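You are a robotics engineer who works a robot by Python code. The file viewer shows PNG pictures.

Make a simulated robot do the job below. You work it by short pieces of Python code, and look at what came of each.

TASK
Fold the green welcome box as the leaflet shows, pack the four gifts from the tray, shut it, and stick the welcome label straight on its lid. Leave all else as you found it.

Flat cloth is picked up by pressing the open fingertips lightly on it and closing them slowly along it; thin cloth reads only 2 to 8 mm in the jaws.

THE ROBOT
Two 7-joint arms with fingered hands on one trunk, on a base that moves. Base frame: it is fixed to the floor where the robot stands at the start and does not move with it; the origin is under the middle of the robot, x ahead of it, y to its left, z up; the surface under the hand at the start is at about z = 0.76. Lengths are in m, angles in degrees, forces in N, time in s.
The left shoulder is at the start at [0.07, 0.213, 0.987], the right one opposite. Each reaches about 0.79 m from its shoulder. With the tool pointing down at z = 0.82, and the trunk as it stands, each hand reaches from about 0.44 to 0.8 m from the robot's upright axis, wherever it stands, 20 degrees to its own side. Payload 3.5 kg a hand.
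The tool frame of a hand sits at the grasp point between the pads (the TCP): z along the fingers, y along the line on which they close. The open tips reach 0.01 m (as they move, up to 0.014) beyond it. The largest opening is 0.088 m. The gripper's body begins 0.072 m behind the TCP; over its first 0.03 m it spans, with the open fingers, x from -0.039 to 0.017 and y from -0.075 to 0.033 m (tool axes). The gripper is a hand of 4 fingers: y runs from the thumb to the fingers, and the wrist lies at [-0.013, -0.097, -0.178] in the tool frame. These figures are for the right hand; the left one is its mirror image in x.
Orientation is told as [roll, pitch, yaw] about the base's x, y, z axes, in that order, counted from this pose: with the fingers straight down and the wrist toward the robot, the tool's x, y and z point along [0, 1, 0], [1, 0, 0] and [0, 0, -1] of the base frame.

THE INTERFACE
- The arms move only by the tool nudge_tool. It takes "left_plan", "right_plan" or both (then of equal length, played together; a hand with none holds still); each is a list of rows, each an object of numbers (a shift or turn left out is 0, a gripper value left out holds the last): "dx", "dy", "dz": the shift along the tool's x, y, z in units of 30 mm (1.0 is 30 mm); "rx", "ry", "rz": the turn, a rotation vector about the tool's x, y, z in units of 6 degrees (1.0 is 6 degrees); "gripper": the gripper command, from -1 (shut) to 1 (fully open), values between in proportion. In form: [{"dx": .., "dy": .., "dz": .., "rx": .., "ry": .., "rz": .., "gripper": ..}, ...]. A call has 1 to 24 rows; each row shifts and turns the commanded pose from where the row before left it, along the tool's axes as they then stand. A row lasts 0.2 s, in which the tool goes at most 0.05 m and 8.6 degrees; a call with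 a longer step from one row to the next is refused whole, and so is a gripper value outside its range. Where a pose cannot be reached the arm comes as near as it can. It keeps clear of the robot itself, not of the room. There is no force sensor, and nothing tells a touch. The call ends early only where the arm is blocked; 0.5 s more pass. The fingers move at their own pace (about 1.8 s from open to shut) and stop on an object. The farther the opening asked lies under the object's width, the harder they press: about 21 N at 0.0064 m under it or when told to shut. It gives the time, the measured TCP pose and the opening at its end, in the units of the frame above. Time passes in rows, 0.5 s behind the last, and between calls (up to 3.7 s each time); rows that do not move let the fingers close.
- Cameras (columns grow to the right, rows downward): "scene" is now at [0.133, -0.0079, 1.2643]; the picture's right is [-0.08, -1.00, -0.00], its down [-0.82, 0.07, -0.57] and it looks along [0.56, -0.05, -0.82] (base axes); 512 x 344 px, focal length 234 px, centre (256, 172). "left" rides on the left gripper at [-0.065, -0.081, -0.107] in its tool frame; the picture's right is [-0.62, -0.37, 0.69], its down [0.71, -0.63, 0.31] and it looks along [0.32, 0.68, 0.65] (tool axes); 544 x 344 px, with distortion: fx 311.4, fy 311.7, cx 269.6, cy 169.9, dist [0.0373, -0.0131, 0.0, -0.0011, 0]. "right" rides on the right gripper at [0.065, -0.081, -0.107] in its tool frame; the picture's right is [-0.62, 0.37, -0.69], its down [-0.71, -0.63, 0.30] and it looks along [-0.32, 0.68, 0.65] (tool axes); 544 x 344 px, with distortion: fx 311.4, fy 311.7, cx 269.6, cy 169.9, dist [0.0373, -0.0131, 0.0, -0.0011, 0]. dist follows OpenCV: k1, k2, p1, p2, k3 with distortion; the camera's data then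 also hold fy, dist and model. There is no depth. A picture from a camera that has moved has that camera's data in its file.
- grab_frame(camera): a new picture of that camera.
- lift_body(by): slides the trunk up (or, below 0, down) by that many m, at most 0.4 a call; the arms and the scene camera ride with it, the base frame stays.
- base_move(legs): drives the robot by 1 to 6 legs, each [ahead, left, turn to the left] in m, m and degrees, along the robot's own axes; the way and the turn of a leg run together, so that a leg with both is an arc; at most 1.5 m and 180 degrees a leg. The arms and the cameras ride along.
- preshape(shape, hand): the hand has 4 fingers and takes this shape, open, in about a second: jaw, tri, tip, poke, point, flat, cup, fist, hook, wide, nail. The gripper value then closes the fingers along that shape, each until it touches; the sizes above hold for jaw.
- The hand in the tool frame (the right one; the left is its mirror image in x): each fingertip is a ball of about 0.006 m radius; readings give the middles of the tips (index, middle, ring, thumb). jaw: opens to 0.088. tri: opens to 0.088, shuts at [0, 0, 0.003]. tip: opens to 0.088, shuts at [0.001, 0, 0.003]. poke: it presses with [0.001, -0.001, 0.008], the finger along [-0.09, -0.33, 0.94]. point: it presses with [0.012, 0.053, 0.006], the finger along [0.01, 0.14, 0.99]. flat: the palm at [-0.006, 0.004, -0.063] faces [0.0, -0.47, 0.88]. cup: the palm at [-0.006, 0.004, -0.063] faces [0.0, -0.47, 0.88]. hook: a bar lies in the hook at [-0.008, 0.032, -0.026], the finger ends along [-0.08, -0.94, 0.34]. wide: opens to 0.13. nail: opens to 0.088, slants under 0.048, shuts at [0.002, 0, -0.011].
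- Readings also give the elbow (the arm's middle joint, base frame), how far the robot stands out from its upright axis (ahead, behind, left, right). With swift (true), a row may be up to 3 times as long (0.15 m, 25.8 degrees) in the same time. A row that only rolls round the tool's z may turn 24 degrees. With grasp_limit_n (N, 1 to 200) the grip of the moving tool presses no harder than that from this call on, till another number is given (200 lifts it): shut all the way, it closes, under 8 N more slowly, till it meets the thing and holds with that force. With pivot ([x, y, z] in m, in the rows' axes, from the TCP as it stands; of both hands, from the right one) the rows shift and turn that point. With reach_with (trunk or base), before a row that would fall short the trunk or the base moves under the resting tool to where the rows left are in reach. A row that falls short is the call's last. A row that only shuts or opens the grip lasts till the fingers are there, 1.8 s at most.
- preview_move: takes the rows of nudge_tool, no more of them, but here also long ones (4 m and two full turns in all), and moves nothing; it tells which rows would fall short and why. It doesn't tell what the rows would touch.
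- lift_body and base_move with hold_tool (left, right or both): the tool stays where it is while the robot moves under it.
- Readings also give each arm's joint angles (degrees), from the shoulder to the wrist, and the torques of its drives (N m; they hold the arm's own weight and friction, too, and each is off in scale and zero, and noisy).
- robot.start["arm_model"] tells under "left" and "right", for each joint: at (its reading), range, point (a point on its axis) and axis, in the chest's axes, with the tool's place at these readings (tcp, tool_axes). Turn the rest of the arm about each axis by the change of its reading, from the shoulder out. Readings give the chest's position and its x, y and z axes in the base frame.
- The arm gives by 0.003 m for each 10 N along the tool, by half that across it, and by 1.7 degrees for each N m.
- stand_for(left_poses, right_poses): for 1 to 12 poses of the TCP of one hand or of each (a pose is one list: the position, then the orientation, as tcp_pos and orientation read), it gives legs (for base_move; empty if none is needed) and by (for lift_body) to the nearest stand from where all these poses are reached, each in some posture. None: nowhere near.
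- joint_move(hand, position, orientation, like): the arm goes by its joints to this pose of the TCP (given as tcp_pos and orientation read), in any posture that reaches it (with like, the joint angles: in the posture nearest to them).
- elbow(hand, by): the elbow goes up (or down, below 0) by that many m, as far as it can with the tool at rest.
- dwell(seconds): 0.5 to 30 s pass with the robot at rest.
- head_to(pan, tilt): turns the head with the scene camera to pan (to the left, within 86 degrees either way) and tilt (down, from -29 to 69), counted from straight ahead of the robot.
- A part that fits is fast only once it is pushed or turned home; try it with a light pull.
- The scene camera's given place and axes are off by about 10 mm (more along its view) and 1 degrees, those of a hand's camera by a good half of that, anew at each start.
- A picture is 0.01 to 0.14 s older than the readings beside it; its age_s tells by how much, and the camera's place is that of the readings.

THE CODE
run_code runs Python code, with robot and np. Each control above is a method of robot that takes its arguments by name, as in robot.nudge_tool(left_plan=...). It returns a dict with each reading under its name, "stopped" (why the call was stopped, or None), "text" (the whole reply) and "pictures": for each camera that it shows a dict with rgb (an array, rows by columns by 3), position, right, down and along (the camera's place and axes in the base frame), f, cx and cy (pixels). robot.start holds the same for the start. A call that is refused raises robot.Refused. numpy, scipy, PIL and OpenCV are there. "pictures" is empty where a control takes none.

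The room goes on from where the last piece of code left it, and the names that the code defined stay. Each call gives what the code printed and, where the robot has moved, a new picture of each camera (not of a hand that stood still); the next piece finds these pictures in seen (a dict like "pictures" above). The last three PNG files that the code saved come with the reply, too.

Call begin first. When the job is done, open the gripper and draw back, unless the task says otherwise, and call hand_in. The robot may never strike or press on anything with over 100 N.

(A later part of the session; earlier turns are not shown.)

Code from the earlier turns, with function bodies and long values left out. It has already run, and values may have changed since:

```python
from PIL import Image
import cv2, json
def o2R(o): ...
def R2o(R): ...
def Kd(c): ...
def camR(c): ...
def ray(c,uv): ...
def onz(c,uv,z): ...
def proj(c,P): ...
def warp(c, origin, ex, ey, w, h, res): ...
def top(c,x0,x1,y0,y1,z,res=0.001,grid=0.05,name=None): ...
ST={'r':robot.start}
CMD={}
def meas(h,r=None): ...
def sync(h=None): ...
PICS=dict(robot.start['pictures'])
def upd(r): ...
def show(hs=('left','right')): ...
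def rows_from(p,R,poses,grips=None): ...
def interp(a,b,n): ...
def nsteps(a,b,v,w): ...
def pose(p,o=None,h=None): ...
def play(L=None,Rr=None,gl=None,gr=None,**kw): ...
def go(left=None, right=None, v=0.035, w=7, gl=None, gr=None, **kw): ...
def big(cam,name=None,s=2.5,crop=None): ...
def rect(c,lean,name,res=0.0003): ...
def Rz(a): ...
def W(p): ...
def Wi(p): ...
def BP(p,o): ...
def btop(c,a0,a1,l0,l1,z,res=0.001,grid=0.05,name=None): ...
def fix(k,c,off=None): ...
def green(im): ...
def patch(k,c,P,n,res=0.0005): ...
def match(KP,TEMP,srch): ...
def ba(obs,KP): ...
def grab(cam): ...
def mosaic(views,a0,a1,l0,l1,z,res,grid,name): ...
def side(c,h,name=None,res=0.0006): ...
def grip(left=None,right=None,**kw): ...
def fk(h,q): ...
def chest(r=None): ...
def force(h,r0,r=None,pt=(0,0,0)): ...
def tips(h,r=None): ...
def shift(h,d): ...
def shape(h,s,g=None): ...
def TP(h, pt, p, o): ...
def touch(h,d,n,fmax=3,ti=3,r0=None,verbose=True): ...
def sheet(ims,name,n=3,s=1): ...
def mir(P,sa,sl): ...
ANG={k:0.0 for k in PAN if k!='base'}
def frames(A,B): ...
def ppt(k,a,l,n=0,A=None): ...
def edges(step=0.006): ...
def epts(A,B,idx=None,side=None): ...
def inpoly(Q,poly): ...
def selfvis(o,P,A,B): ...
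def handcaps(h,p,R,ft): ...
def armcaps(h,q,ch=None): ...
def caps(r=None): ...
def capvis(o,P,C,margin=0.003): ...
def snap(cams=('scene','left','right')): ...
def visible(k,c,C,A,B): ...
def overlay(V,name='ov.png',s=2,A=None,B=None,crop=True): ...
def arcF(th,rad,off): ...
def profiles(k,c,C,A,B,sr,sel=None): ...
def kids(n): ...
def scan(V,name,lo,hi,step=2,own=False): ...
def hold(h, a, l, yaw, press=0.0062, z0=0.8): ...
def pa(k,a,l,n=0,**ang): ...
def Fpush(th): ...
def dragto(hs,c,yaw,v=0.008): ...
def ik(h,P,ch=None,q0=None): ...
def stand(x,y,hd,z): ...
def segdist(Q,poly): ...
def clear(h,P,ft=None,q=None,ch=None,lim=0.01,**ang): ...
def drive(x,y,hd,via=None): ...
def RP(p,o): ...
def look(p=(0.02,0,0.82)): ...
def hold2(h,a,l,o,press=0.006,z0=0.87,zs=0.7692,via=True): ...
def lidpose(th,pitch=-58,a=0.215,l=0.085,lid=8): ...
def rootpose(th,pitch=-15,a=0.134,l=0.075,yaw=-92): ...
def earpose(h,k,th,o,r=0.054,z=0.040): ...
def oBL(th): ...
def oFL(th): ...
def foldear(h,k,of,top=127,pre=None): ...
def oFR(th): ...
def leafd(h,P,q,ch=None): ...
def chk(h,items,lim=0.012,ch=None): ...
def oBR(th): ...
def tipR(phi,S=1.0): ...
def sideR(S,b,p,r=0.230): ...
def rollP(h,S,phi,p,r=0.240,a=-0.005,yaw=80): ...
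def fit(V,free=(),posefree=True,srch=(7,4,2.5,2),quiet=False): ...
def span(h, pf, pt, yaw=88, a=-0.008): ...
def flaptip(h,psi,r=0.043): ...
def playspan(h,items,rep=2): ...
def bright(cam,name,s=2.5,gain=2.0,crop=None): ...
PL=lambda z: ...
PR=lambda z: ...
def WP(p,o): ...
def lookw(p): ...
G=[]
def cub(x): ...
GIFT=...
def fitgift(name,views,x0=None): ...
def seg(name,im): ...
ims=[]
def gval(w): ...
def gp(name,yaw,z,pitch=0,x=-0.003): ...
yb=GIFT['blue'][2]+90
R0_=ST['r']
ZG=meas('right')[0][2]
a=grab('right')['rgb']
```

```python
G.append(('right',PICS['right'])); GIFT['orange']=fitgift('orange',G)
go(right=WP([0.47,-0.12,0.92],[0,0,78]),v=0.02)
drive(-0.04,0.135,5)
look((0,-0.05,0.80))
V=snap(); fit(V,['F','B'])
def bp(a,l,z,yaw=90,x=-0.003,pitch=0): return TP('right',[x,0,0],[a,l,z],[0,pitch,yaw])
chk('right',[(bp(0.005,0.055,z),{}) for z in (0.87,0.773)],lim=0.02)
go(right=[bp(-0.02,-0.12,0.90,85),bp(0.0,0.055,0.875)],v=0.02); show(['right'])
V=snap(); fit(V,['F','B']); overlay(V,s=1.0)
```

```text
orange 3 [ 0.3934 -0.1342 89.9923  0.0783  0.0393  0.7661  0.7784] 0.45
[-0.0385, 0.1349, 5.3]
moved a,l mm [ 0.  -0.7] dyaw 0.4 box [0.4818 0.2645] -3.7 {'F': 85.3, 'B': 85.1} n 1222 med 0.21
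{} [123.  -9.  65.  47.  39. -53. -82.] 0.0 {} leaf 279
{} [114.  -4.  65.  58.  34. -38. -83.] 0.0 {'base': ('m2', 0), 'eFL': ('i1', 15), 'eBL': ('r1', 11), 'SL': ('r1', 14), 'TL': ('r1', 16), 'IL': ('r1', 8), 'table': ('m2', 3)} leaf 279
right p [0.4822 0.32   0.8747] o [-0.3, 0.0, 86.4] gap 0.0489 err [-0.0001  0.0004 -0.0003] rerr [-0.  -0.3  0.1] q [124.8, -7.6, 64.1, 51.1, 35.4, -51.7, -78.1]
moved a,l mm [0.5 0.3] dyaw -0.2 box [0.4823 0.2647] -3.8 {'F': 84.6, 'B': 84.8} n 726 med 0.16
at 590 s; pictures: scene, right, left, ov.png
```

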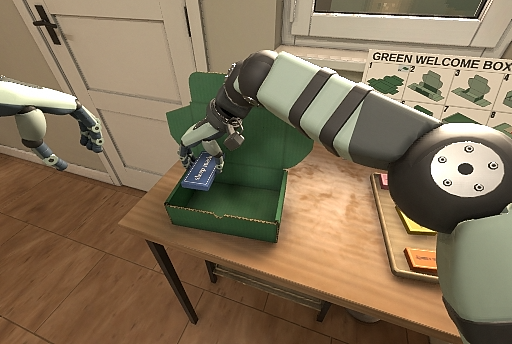

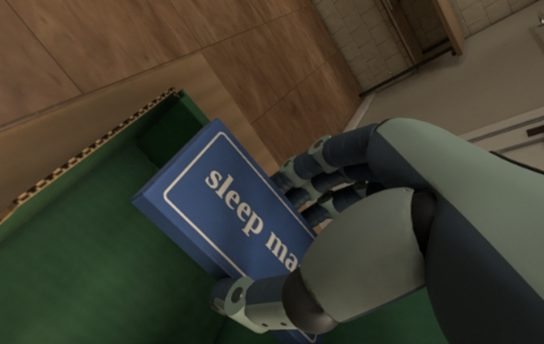

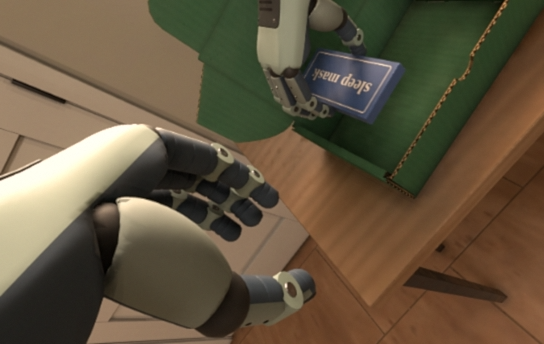

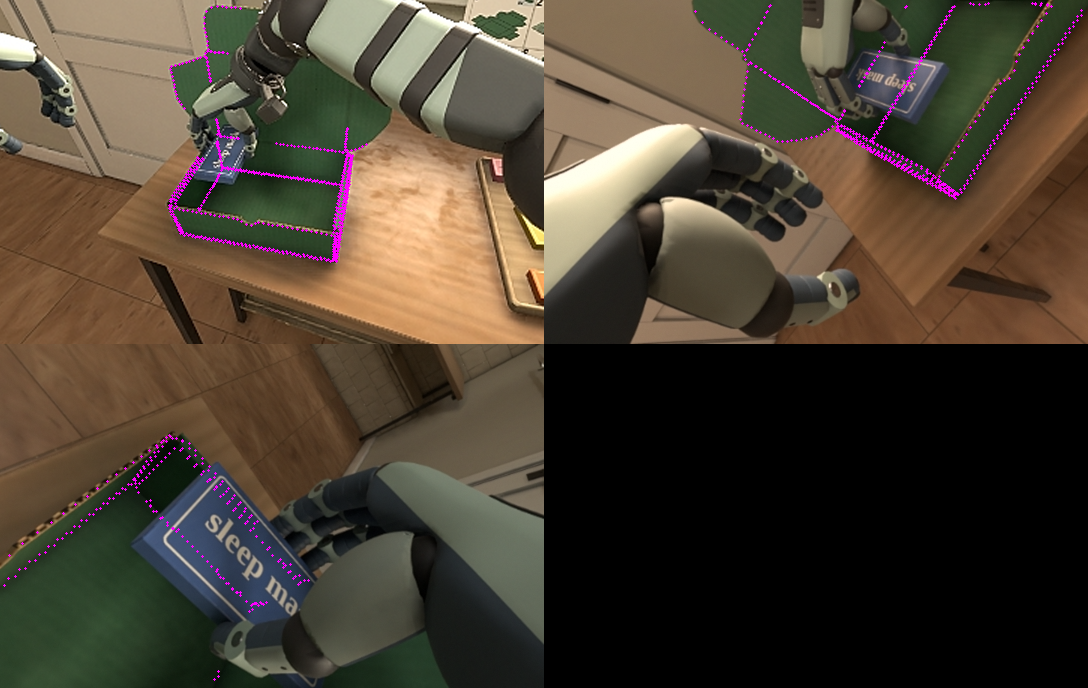

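```python
def put(a,l,z,w,yaw=90,x=-0.003):
    go(right=bp(a,l,0.865,yaw,x),v=0.02); go(right=bp(a,l,z+0.012,yaw,x),v=0.012); r0=ST['r']
    go(right=bp(a,l,z,yaw,x),v=0.003); print('down',Wi(meas('right')[0]),force('right',r0).round(1))
    grip(right=gval(w+0.009),grasp_limit_n=200); print('gap',ST['r']['right_finger_gap'])
    go(right=bp(a,l,z+0.02,yaw,x),v=0.006); go(right=bp(a-0.005,l,0.885,yaw,x),v=0.02)
put(0.005,0.052,0.7728,0.053)
go(right=bp(-0.03,-0.14,0.90,70),v=0.03)
V=snap(); fit(V,['F','B']); sheet([V[1][1]['rgb'],V[2][1]['rgb']],'a.png',2,1.3)
```

```text
down [0.0029 0.0544 0.7735] [-0.3 -0.6  3.4]
gap 0.0648
moved a,l mm [-1.4  2.6] dyaw -0.1 box [0.4811 0.2675] -3.9 {'F': 85.5, 'B': 84.9} n 1219 med 0.17
at 600 s; pictures: scene, right, a.png
```

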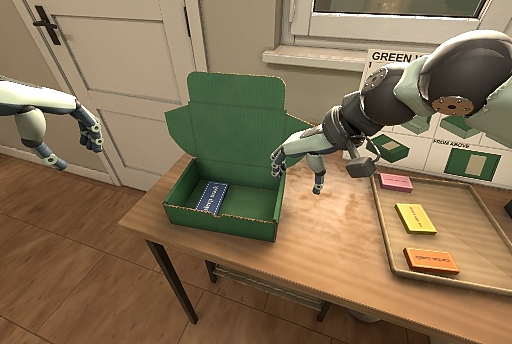

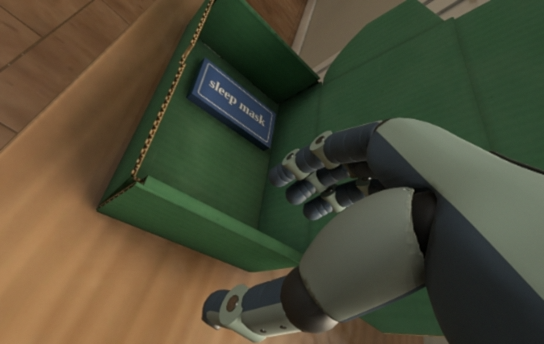

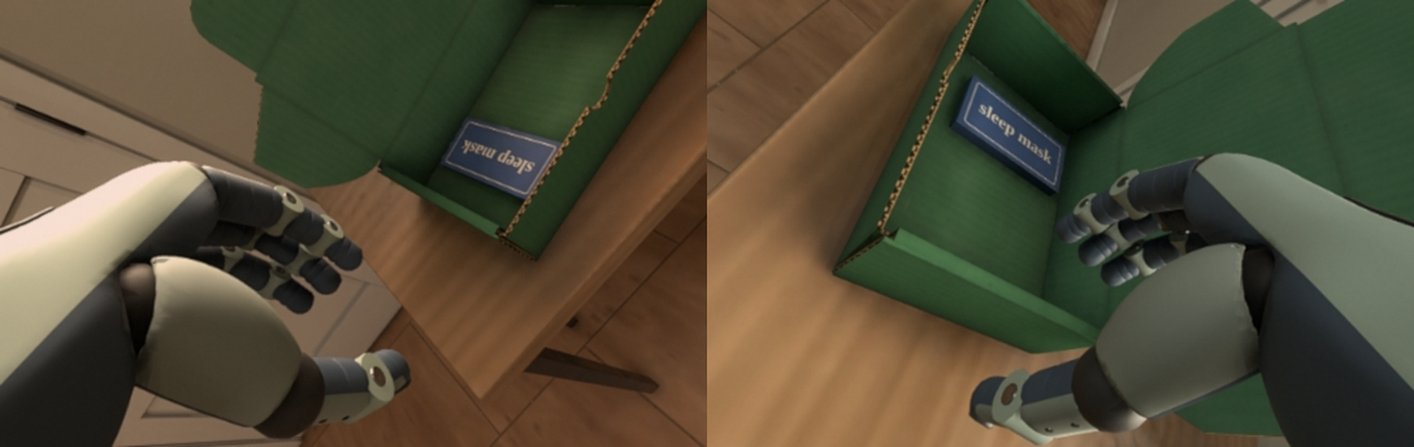

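```python
def pick(name,yaw,wopen,z=0.7768,x=-0.003,pitch=0,f=10):
    grip(right=gval(wopen),grasp_limit_n=200)
    go(right=gp(name,yaw,0.88,pitch,x)); go(right=gp(name,yaw,0.795,pitch,x),v=0.015); ims=[grab('right')['rgb']]; r0=ST['r']
    go(right=gp(name,yaw,z,pitch,x),v=0.004); print('down',meas('right')[0],force('right',r0).round(1))
    if meas('right')[0][2]>z+0.004: print('blocked'); sheet(ims+[grab('right')['rgb']],'a.png',2); return None
    grip(right=-1,grasp_limit_n=f); zg=meas('right')[0][2]; print('gap',ST['r']['right_finger_gap'],zg); ims.append(grab('right')['rgb'])
    go(right=shift('right',[0,0,0.03]),v=0.006); go(right=shift('right',[0,0,0.08]),v=0.02); print('gap',ST['r']['right_finger_gap'])
    sheet(ims+[grab('right')['rgb']],'a.png',3); return zg
yy=GIFT['yellow'][2]
chk('right',[(gp('yellow',yy,z),{}) for z in (0.88,0.777)]+[(bp(0.032,-0.04,z,88,-0.005),{}) for z in (0.88,0.773)],lim=0.02)
zg=pick('yellow',yy,0.087,x=-0.005)
```

```text
{} [146.  57.  60. 102.  75.  -7. -46.] 0.0 {} leaf 141
{} [136.  64.  56. 112.  65.   6. -43.] 0.0 {'table': ('m2', 7)} leaf 141
{} [128.   7.  60.  63.  33. -52. -80.] 0.0 {} leaf 204
{} [118.  10.  58.  73.  28. -38. -81.] 0.0 {'base': ('m2', 0), 'B': ('rm', 15), 'eBR': ('t1', 16), 'SR': ('t1', 20), 'IR': ('t1', 13), 'lid': ('fore2', 12), 'DR': ('fore2', 4), 'table': ('m2', 3)} leaf 204
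down [ 0.492  -0.1369  0.7746] [ 1.2  0.3 -1. ]
gap 0.0698 0.7749
gap 0.0709
at 615 s; pictures: scene, right, a.png
```

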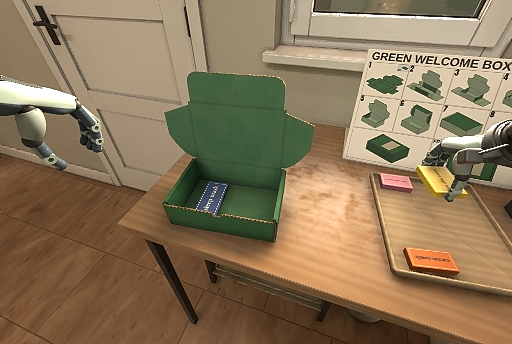

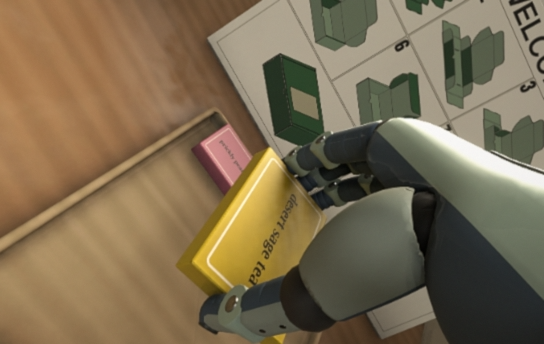

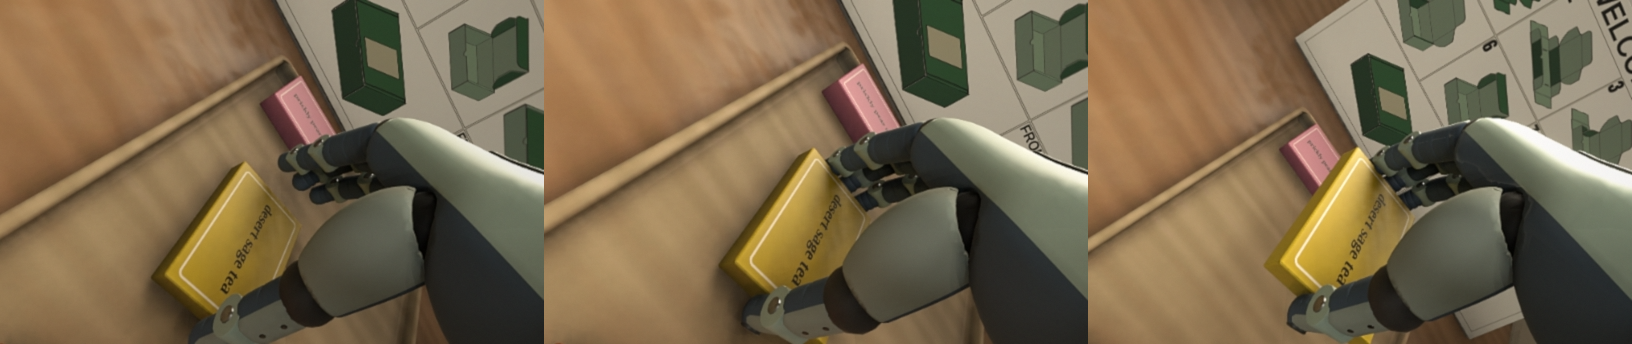

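```python
go(right=[WP([0.45,-0.05,0.91],[0,0,40]),bp(0.0,-0.06,0.90,80,-0.005)],v=0.02,w=4)
V=snap(); fit(V,['F','B']); ims=[V[1][1]['rgb'],V[2][1]['rgb']]; print(ST['r']['right_finger_gap'])
put(0.031,-0.038,0.7725,0.073,85,-0.005)
go(right=bp(-0.03,-0.14,0.90,70),v=0.03)
V=snap(); fit(V,['F','B']); sheet(ims+[V[1][1]['rgb'],V[2][1]['rgb']],'a.png',2,1.2)
```

```text
moved a,l mm [ 0.8 -0.3] dyaw -0.0 box [0.4819 0.2671] -3.9 {'F': 85.7, 'B': 85.2} n 1090 med 0.21
0.0692
down [ 0.027  -0.0375  0.7729] [-0.1 -0.3  3.3]
gap 0.0832
moved a,l mm [0.3 0.3] dyaw 0.1 box [0.4822 0.2673] -3.8 {'F': 85.4, 'B': 85.1} n 1180 med 0.19
at 630 s; pictures: scene, right, a.png
```

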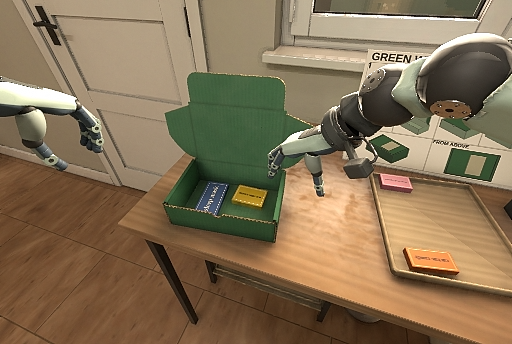

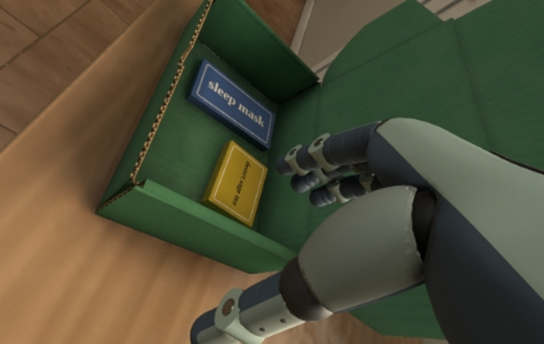

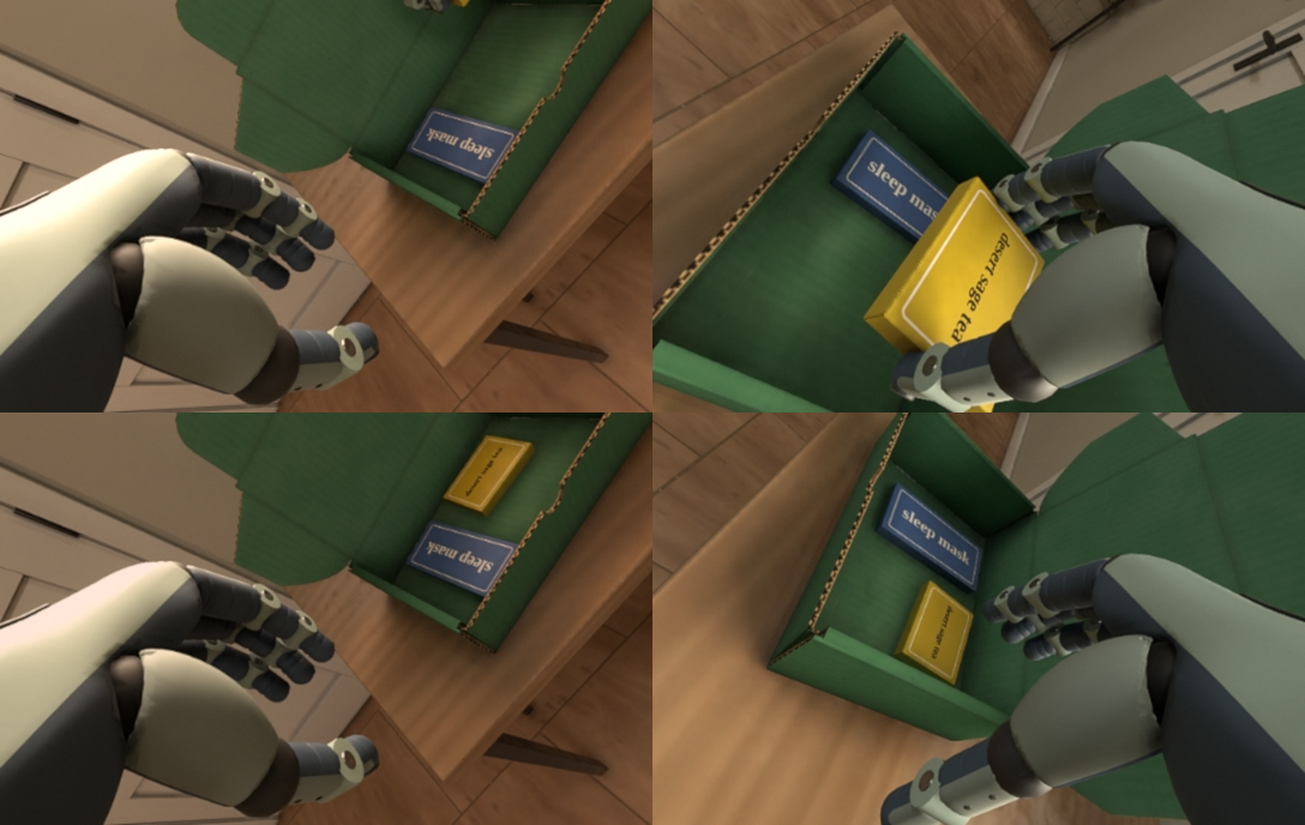

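```python
chk('right',[(gp('orange',0,z),{}) for z in (0.88,0.777)],lim=0.02)
o0=GIFT['orange'].copy(); GIFT['orange'][0]+=0.002
zg=pick('orange',0,0.050,z=0.7785,x=-0.002); GIFT['orange']=o0
```

```text
{} [164.  64.  57. 127.  84. -11. -27.] 0.0 {} leaf 235
{} [153.  72.  50. 137.  77.   7. -23.] 0.0 {'table': ('i2', 8)} leaf 235
down [ 0.3972 -0.1322  0.7761] [3.7 0.1 0.7]
gap 0.0375 0.7753
gap 0.0354
at 640 s; pictures: scene, right, a.png
```

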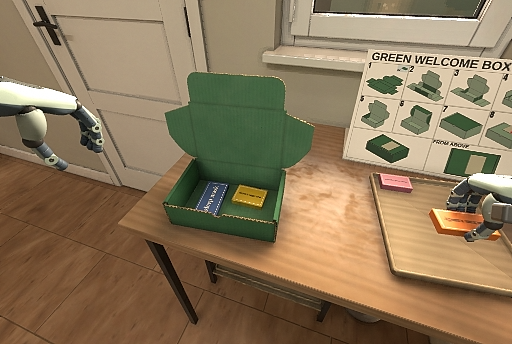

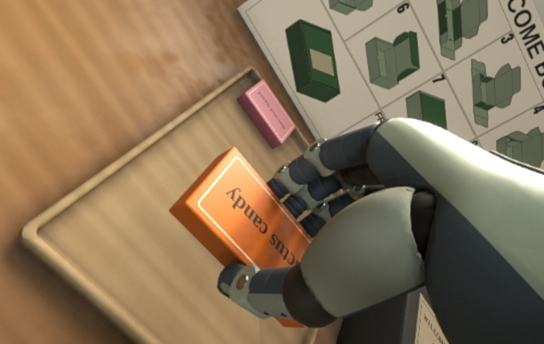

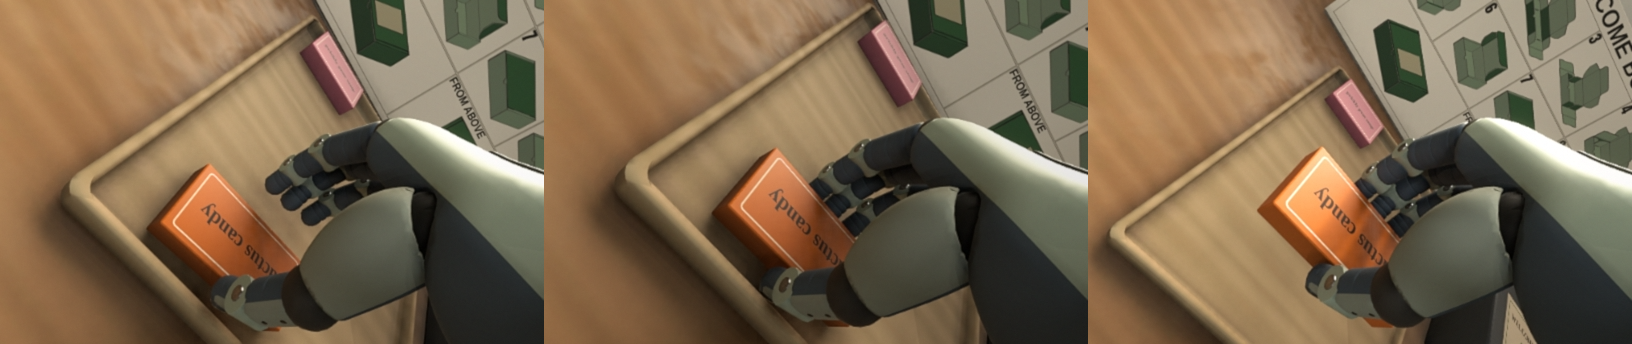

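```python
go(right=[WP([0.45,-0.05,0.91],[0,0,40]),bp(0.0,-0.03,0.90,85,-0.002)],v=0.02,w=4)
print(ST['r']['right_finger_gap'])
put(0.007,0.050,0.7845,0.039,90,-0.002)
go(right=bp(-0.03,-0.14,0.90,70),v=0.03)
V=snap(); fit(V,['F','B']); ims=[V[1][1]['rgb'],V[2][1]['rgb']]
drive(-0.01,0.07,5)
G2=[]
for p,o in [([0.60,-0.21,0.86],[0,10,50]),([0.62,-0.16,0.85],[0,12,20])]:
    go(right=WP(p,o)); G2.append(('right',grab('right')))
sheet(ims+[c['rgb'] for k,c in G2],'a.png',2,1.2)
GIFT['pink']=fitgift('pink',G2+G[:3])
sheet([top(c,0.55,0.66,-0.20,-0.06,0.78,res=0.0002,grid=0.01) for k,c in G2],'b.png',2)
```

```text
0.0344
down [0.0049 0.0515 0.7864] [-1.  -0.1  5.1]
gap 0.0492
moved a,l mm [-0.9  0.2] dyaw -0.0 box [0.4814 0.2676] -3.8 {'F': 85.5, 'B': 85.0} n 1116 med 0.19
[-0.0116, 0.072, 4.9]
pink 4 [  0.6049  -0.1336 -95.705    0.0698   0.0443   0.7696   0.7824] 0.41
at 663 s; pictures: scene, right, left, a.png, b.png
```

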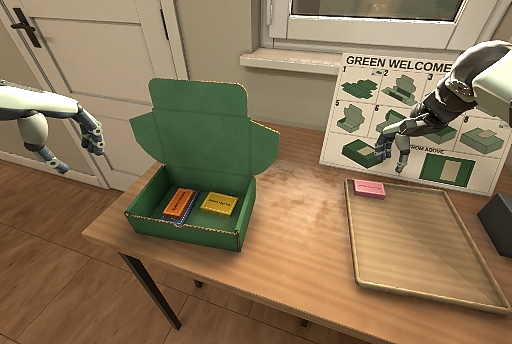

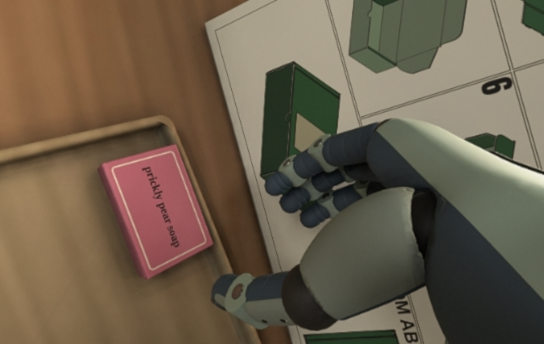

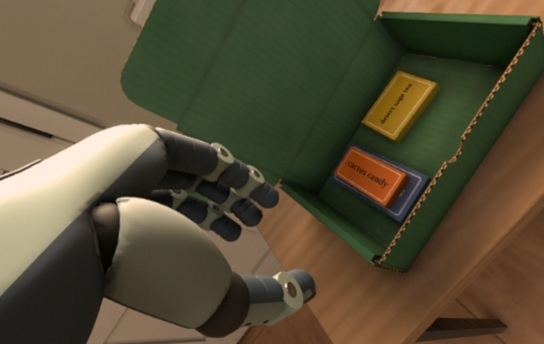

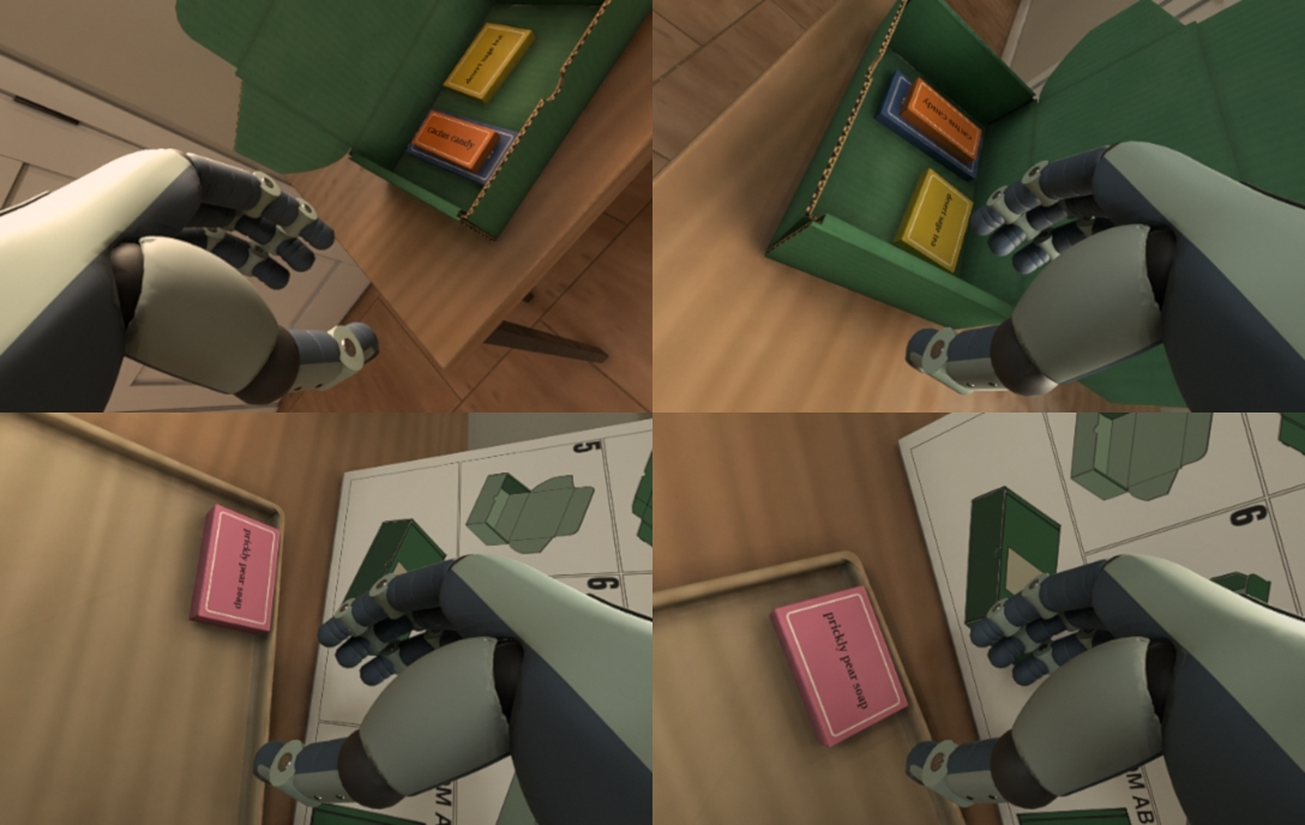

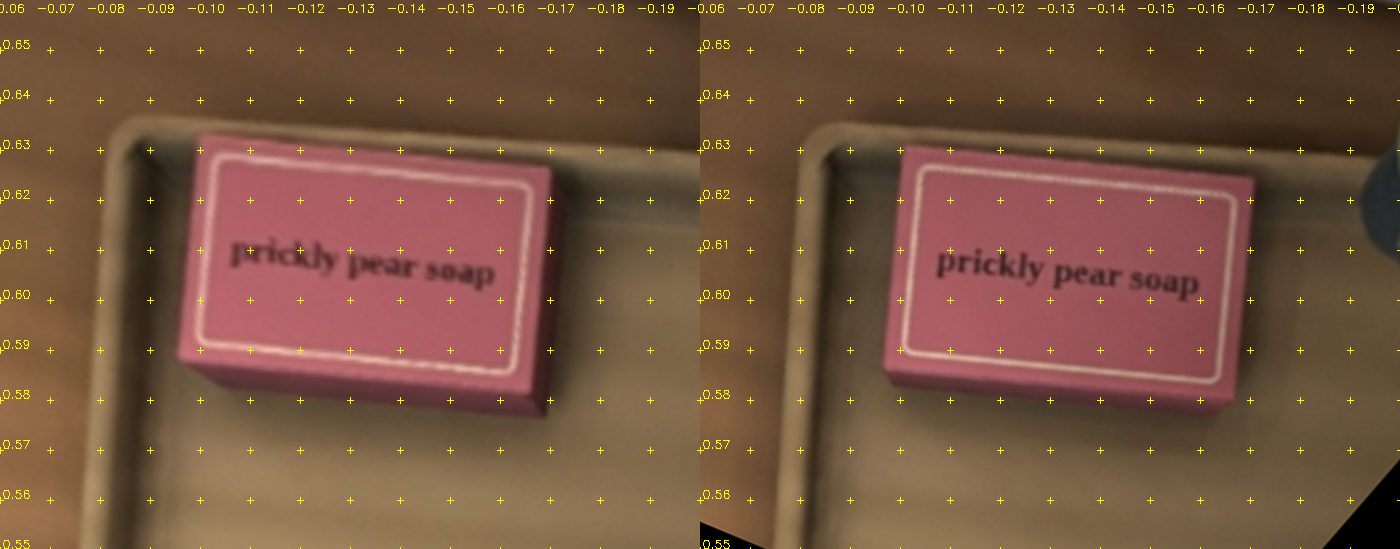

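```python
V=snap()
sheet([cv2.resize(c['rgb'],None,fx=1.6,fy=1.6,interpolation=cv2.INTER_CUBIC) for k,c,C in V],'a.png',2)
show(); print(GIFT); print(ANG)
```

```text
left p [0.3856 0.378  0.9919] o [-0.1, 0.0, -20.1] gap 0.0337 err [-0.0004  0.0007  0.0007] rerr [-0.  -0.1  0.1] q [168.9, 53.4, 55.5, 101.7, 76.6, -35.6, -63.7]
right p [ 0.6194 -0.1591  0.8514] o [0.0, 12.0, 20.1] gap 0.0479 err [-0.0006  0.0009  0.0014] rerr [0.  0.  0.1] q [131.7, 27.2, 43.4, 60.8, 57.9, -36.8, -66.2]
{'pink': array([  0.6049,  -0.1336, -95.705 ,   0.0698,   0.0443,   0.7696,   0.7824]), 'yellow': array([ 0.4924, -0.1425,  3.905 ,  0.074 ,  0.0531,  0.7685,  0.7791]), 'blue': array([  0.496 ,  -0.2263, -12.4208,   0.1087,   0.053 ,   0.7694,   0.7774]), 'orange': array([ 0.3934, -0.1342, 89.9923,  0.0783,  0.0393,  0.7661,  0.7784])}
{'F': np.float64(85.54669845579124), 'B': np.float64(84.95558954014965), 'eFL': 90, 'eBL': 90, 'SL': 90, 'TL': 90, 'IL': 90, 'eFR': 90, 'eBR': 90, 'SR': 90, 'TR': 90, 'IR': 90, 'lid': np.float64(0.8040658159017052), 'DL': np.float64(4.569327631796302), 'DR': np.float64(-0.9374945824515319), 'tuck': np.float64(1.2903613585927745), 'pitch': 0.0, 'roll': 0.0, 'dz': 0.0}
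at 663 s; pictures: a.png
```

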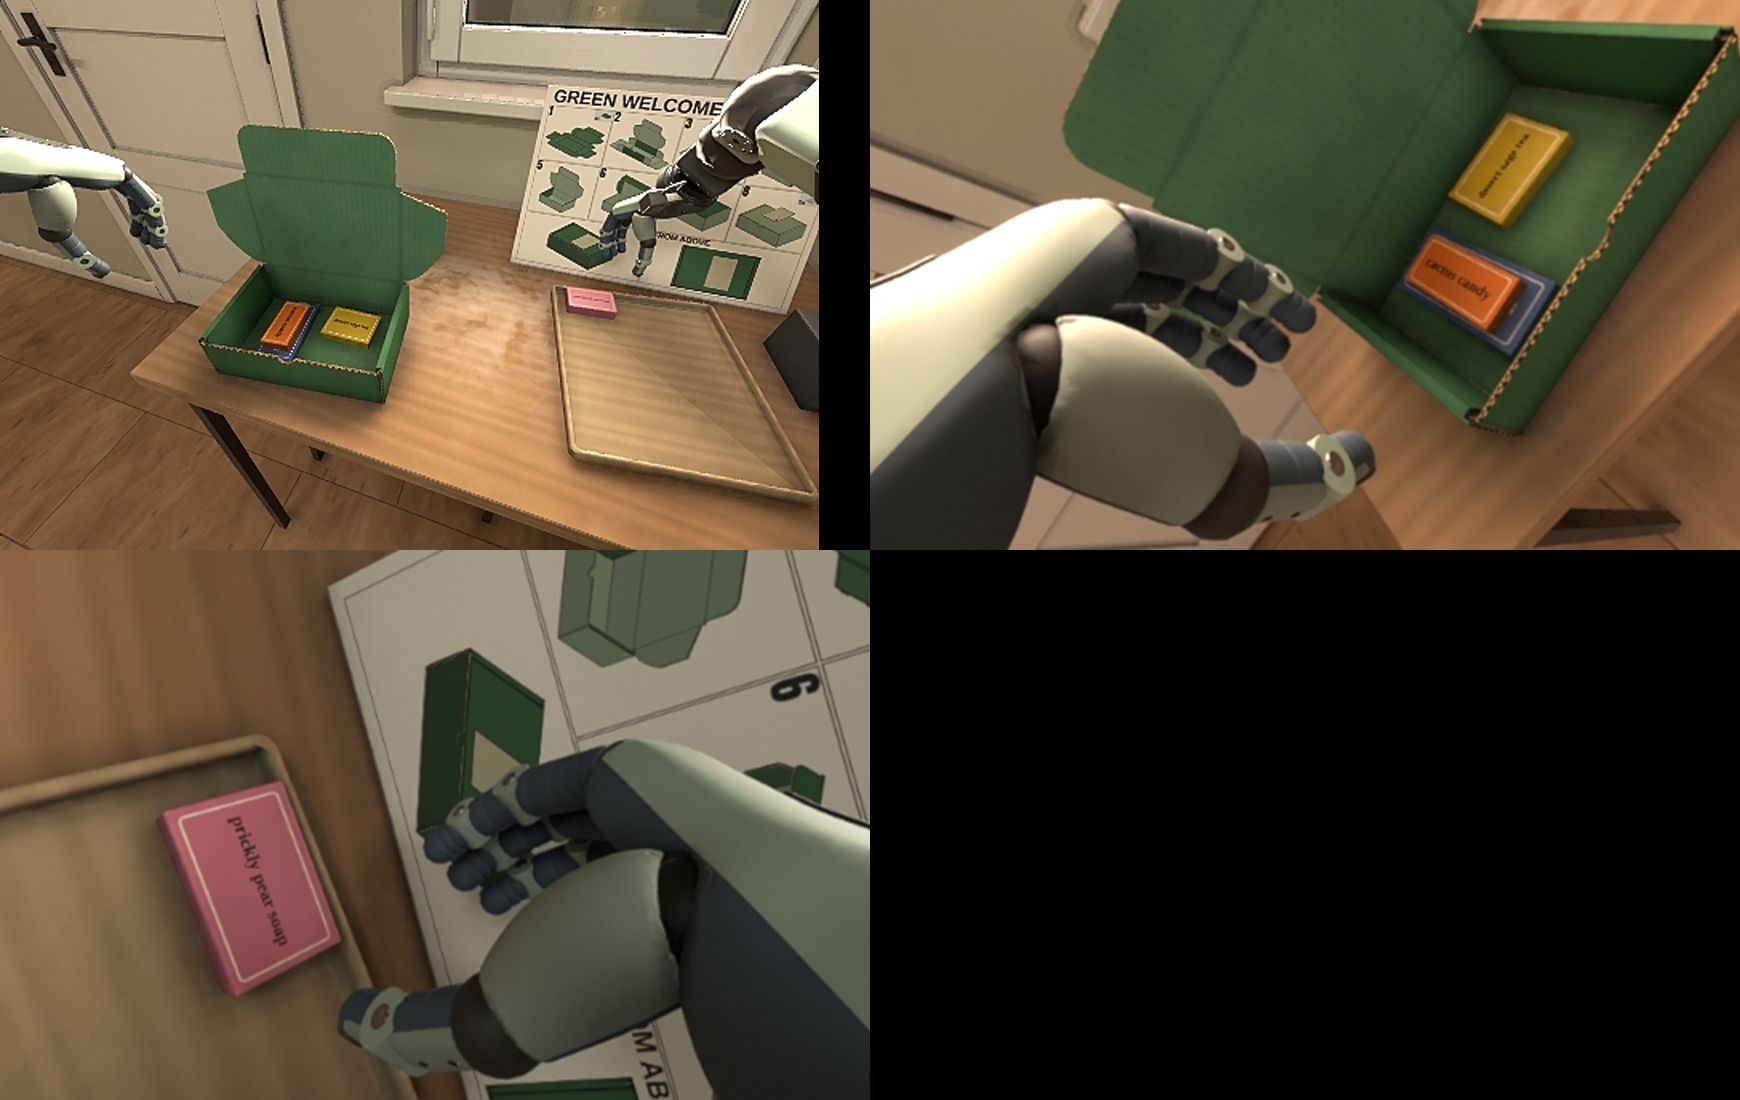

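```python
for yaw,roll in ((84.3,0),(84.3,-8)):
    for z in (0.86,0.78):
        R=o2R([roll,0,yaw]); g=GIFT['pink']; P=(np.array([g[0],g[1],z])-R@[-0.009,0,0],R)
        chk('right',[(P,{})])
c=V[2][1]
top(c,0.55,0.66,-0.20,-0.06,0.781,res=0.0002,grid=0.01,name='a.png');
```

```text
{} [ 129.   28.   33.   53.   26.  -76. -106.] 0.0 {} leaf 24
{} [ 122.   33.   37.   60.   27.  -65. -110.] 0.0 {'table': ('m2', 10)} leaf 24
{} [ 133.   34.   37.   64.   31.  -63. -112.] 0.0 {} leaf 49
{} [ 126.   38.   40.   70.   28.  -53. -114.] 0.0 {'table': ('i2', 9)} leaf 49
at 663 s; pictures: a.png
```

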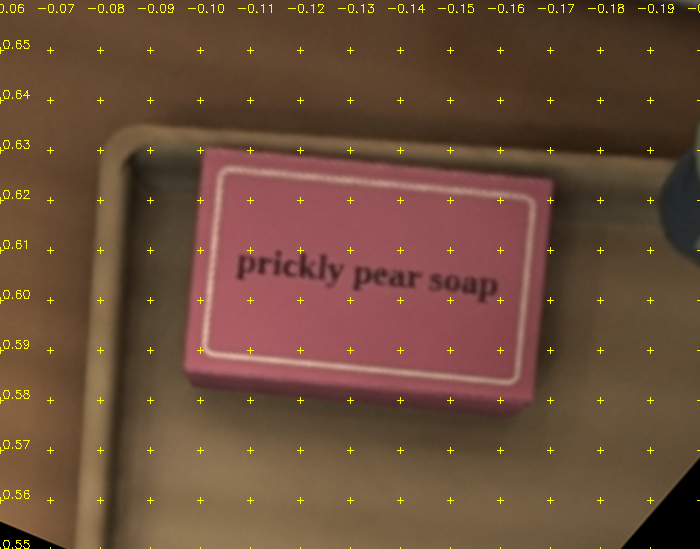

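```python
Rp=o2R([-3,0,84.5])
def pk(z,dy=0,dx=0): return (np.array([0.6035+dx,-0.1358+dy,z])-Rp@[-0.008,0,0],Rp)
grip(right=gval(0.078),grasp_limit_n=200)
go(right=pk(0.86),v=0.02); go(right=pk(0.80),v=0.012)
p,R=meas('right'); tp=np.array([p+R@np.array(t) for t in ST['r']['right_fingertips']]); print(tp.round(4),ST['r']['right_finger_gap'])
c=grab('right'); im=cv2.resize(c['rgb'],None,fx=2,fy=2,interpolation=cv2.INTER_CUBIC)
for t in tp:
    for z in (t[2],0.781):
        u=proj(c,np.array([t[0],t[1],z]))[0]*2+0.5; cv2.circle(im,(int(u[0]),int(u[1])),3,(0,255,0) if z==0.781 else (255,255,0),-1)
Image.fromarray(im).save('a.png')
t2=top(c,0.55,0.66,-0.20,-0.06,0.781,res=0.0002,grid=0.01)
for t in tp: cv2.circle(t2,(int((-0.06-t[1])/0.0002),int((0.66-t[0])/0.0002)),30,(0,255,0),1)
Image.fromarray(t2).save('b.png')
```

```text
[[ 0.5952 -0.0893  0.7955]
 [ 0.609  -0.0909  0.7969]
 [ 0.623  -0.0919  0.8   ]
 [ 0.592  -0.1804  0.7961]] 0.0783
at 668 s; pictures: scene, right, a.png, b.png
```

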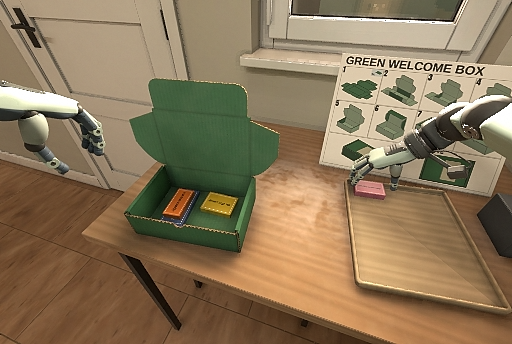

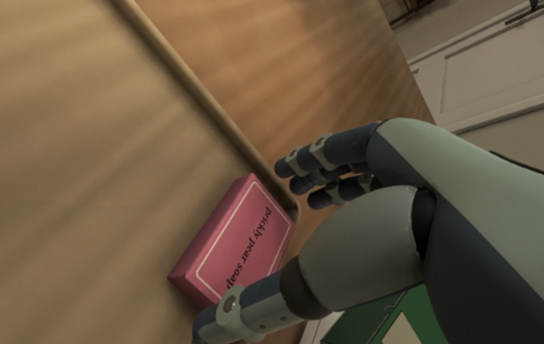

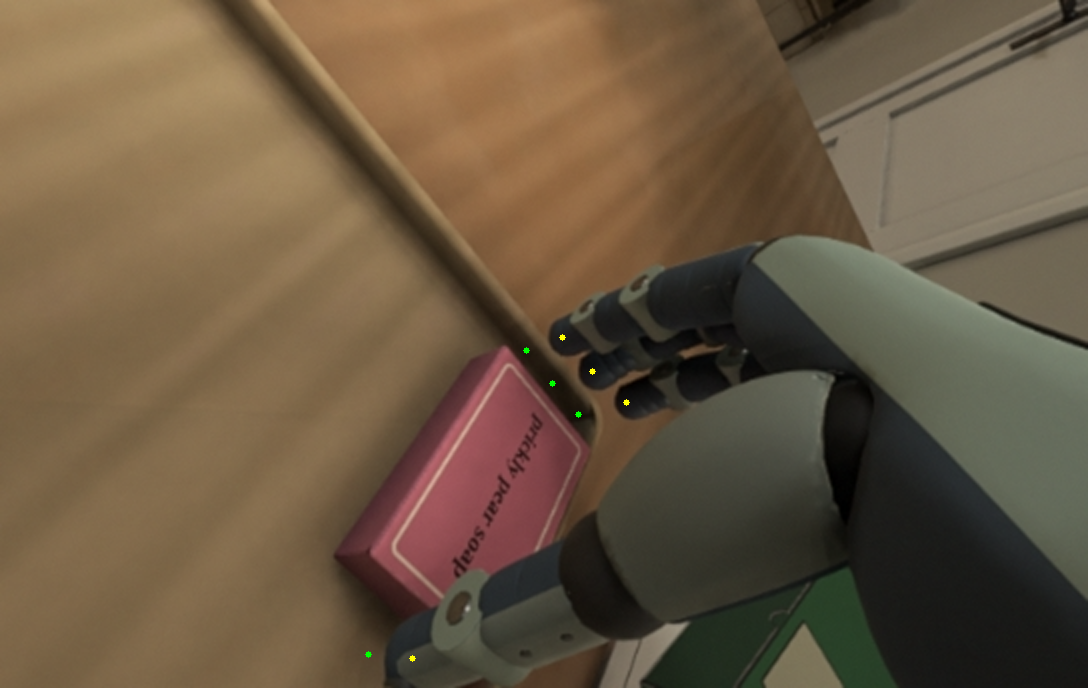

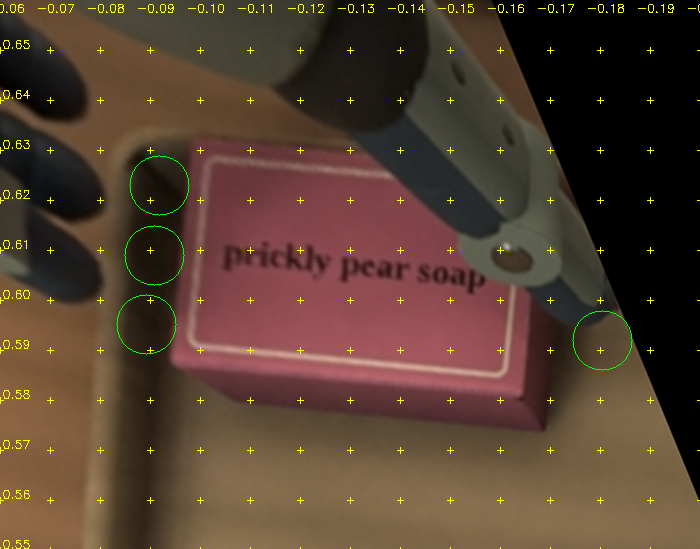

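```python
r0=ST['r']
go(right=pk(0.7795,dy=-0.001,dx=0.0),v=0.004); print('down',meas('right')[0],force('right',r0).round(1)); ims=[grab('right')['rgb']]
if meas('right')[0][2]<0.783:
    go(right=pk(0.7795,dy=-0.003),v=0.004,gr=gval(0.071),grasp_limit_n=10)
    grip(right=-1,grasp_limit_n=10); zg=meas('right')[0][2]; print('gap',ST['r']['right_finger_gap'],zg); ims.append(grab('right')['rgb'])
    go(right=(CMD['right'][0]+[-0.004,0,0.03],CMD['right'][1]),v=0.006); go(right=(CMD['right'][0]+[-0.03,0,0.07],CMD['right'][1]),v=0.02); print('gap',ST['r']['right_finger_gap'])
    ims.append(grab('right')['rgb'])
sheet(ims,'a.png',3)
```

```text
down [ 0.5954 -0.1347  0.779 ] [-0.6 -0.7  1.2]
gap 0.0698 0.7796
gap 0.0681
at 674 s; pictures: scene, right, a.png
```

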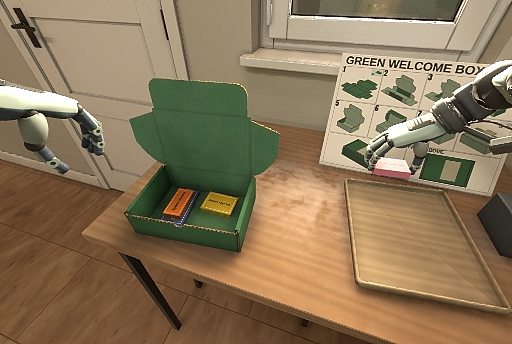

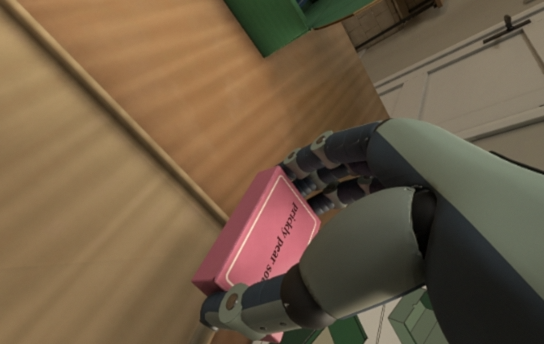

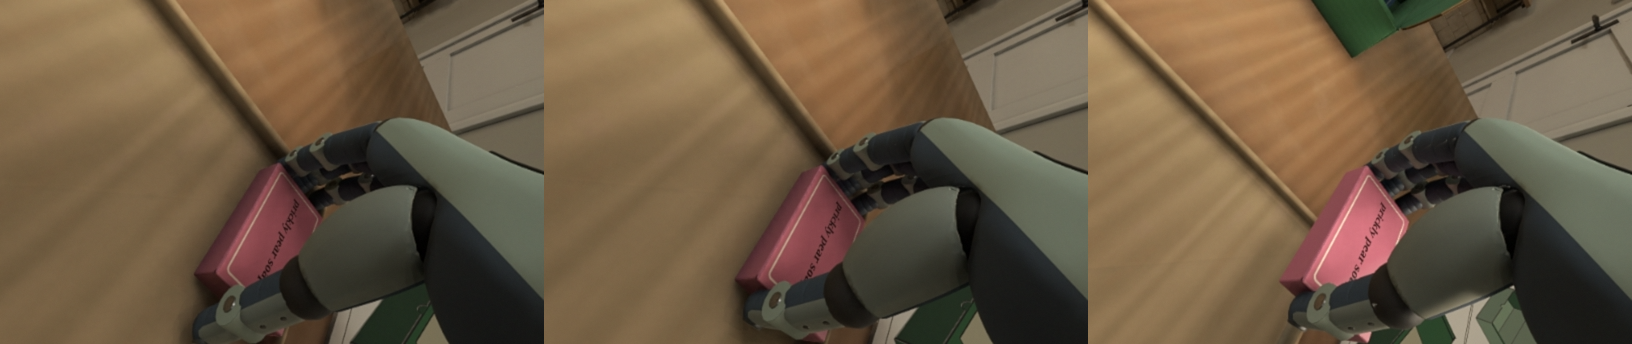

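```python
go(right=(CMD['right'][0]+[-0.10,0.03,0.02],CMD['right'][1]),v=0.02)
drive(-0.04,0.135,5)
look((0,-0.03,0.8))
def pb(a,l,z,yaw=88): 
    R=o2R([-3,0,yaw]); return TP('right',[-0.008,0,0],[a,l,z],R)
chk('right',[(pb(-0.027,-0.036,z),{}) for z in (0.88,0.82,0.777)])
print(ST['r']['right_finger_gap'])
V=snap(); fit(V,['lid','B']); overlay(V,'a.png')
```

```text
[-0.0396, 0.1323, 5.0]
{} [131.  14.  68.  85.  36. -37. -74.] 0.0 {} leaf 268
{} [126.  15.  66.  90.  33. -29. -75.] 0.0 {} leaf 268
{} [122.  15.  64.  93.  31. -23. -76.] 0.0 {'base': ('t2', 4), 'table': ('t2', 7)} leaf 268
0.0681
moved a,l mm [ 0.5 -0.3] dyaw -0.1 box [0.4819 0.2672] -3.9 {'lid': 1.3, 'B': 84.8} n 1164 med 0.20
at 678 s; pictures: scene, right, left
```

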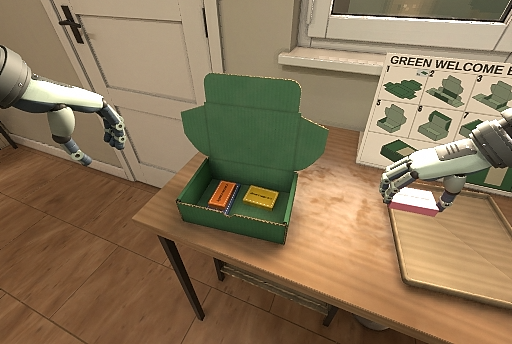

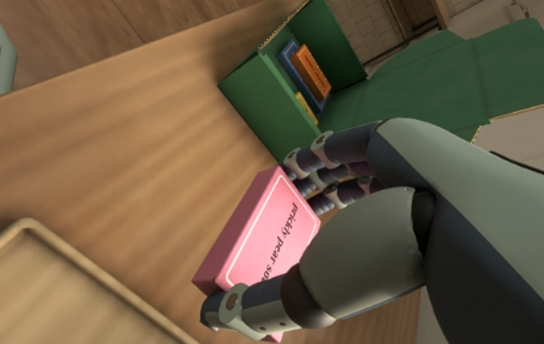

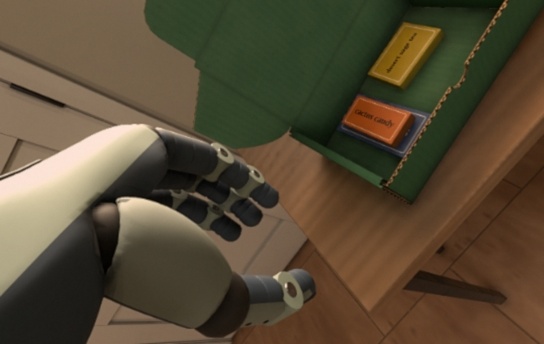

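```python
go(right=[pb(-0.035,-0.20,0.895),pb(-0.029,-0.036,0.89)],v=0.02)
go(right=pb(-0.028,-0.036,0.795),v=0.01); ims=[grab('right')['rgb'],grab('left')['rgb']]; r0=ST['r']
go(right=pb(-0.028,-0.036,0.7775),v=0.003); print(Wi(meas('right')[0]),force('right',r0).round(1),ST['r']['right_finger_gap'])
sheet(ims+[grab('right')['rgb'],grab('left')['rgb']],'a.png',2,1.5)
```

```text
[-0.0372 -0.0381  0.7764] [-0.2 -0.1  1. ] 0.0682
at 685 s; pictures: scene, right, a.png
```

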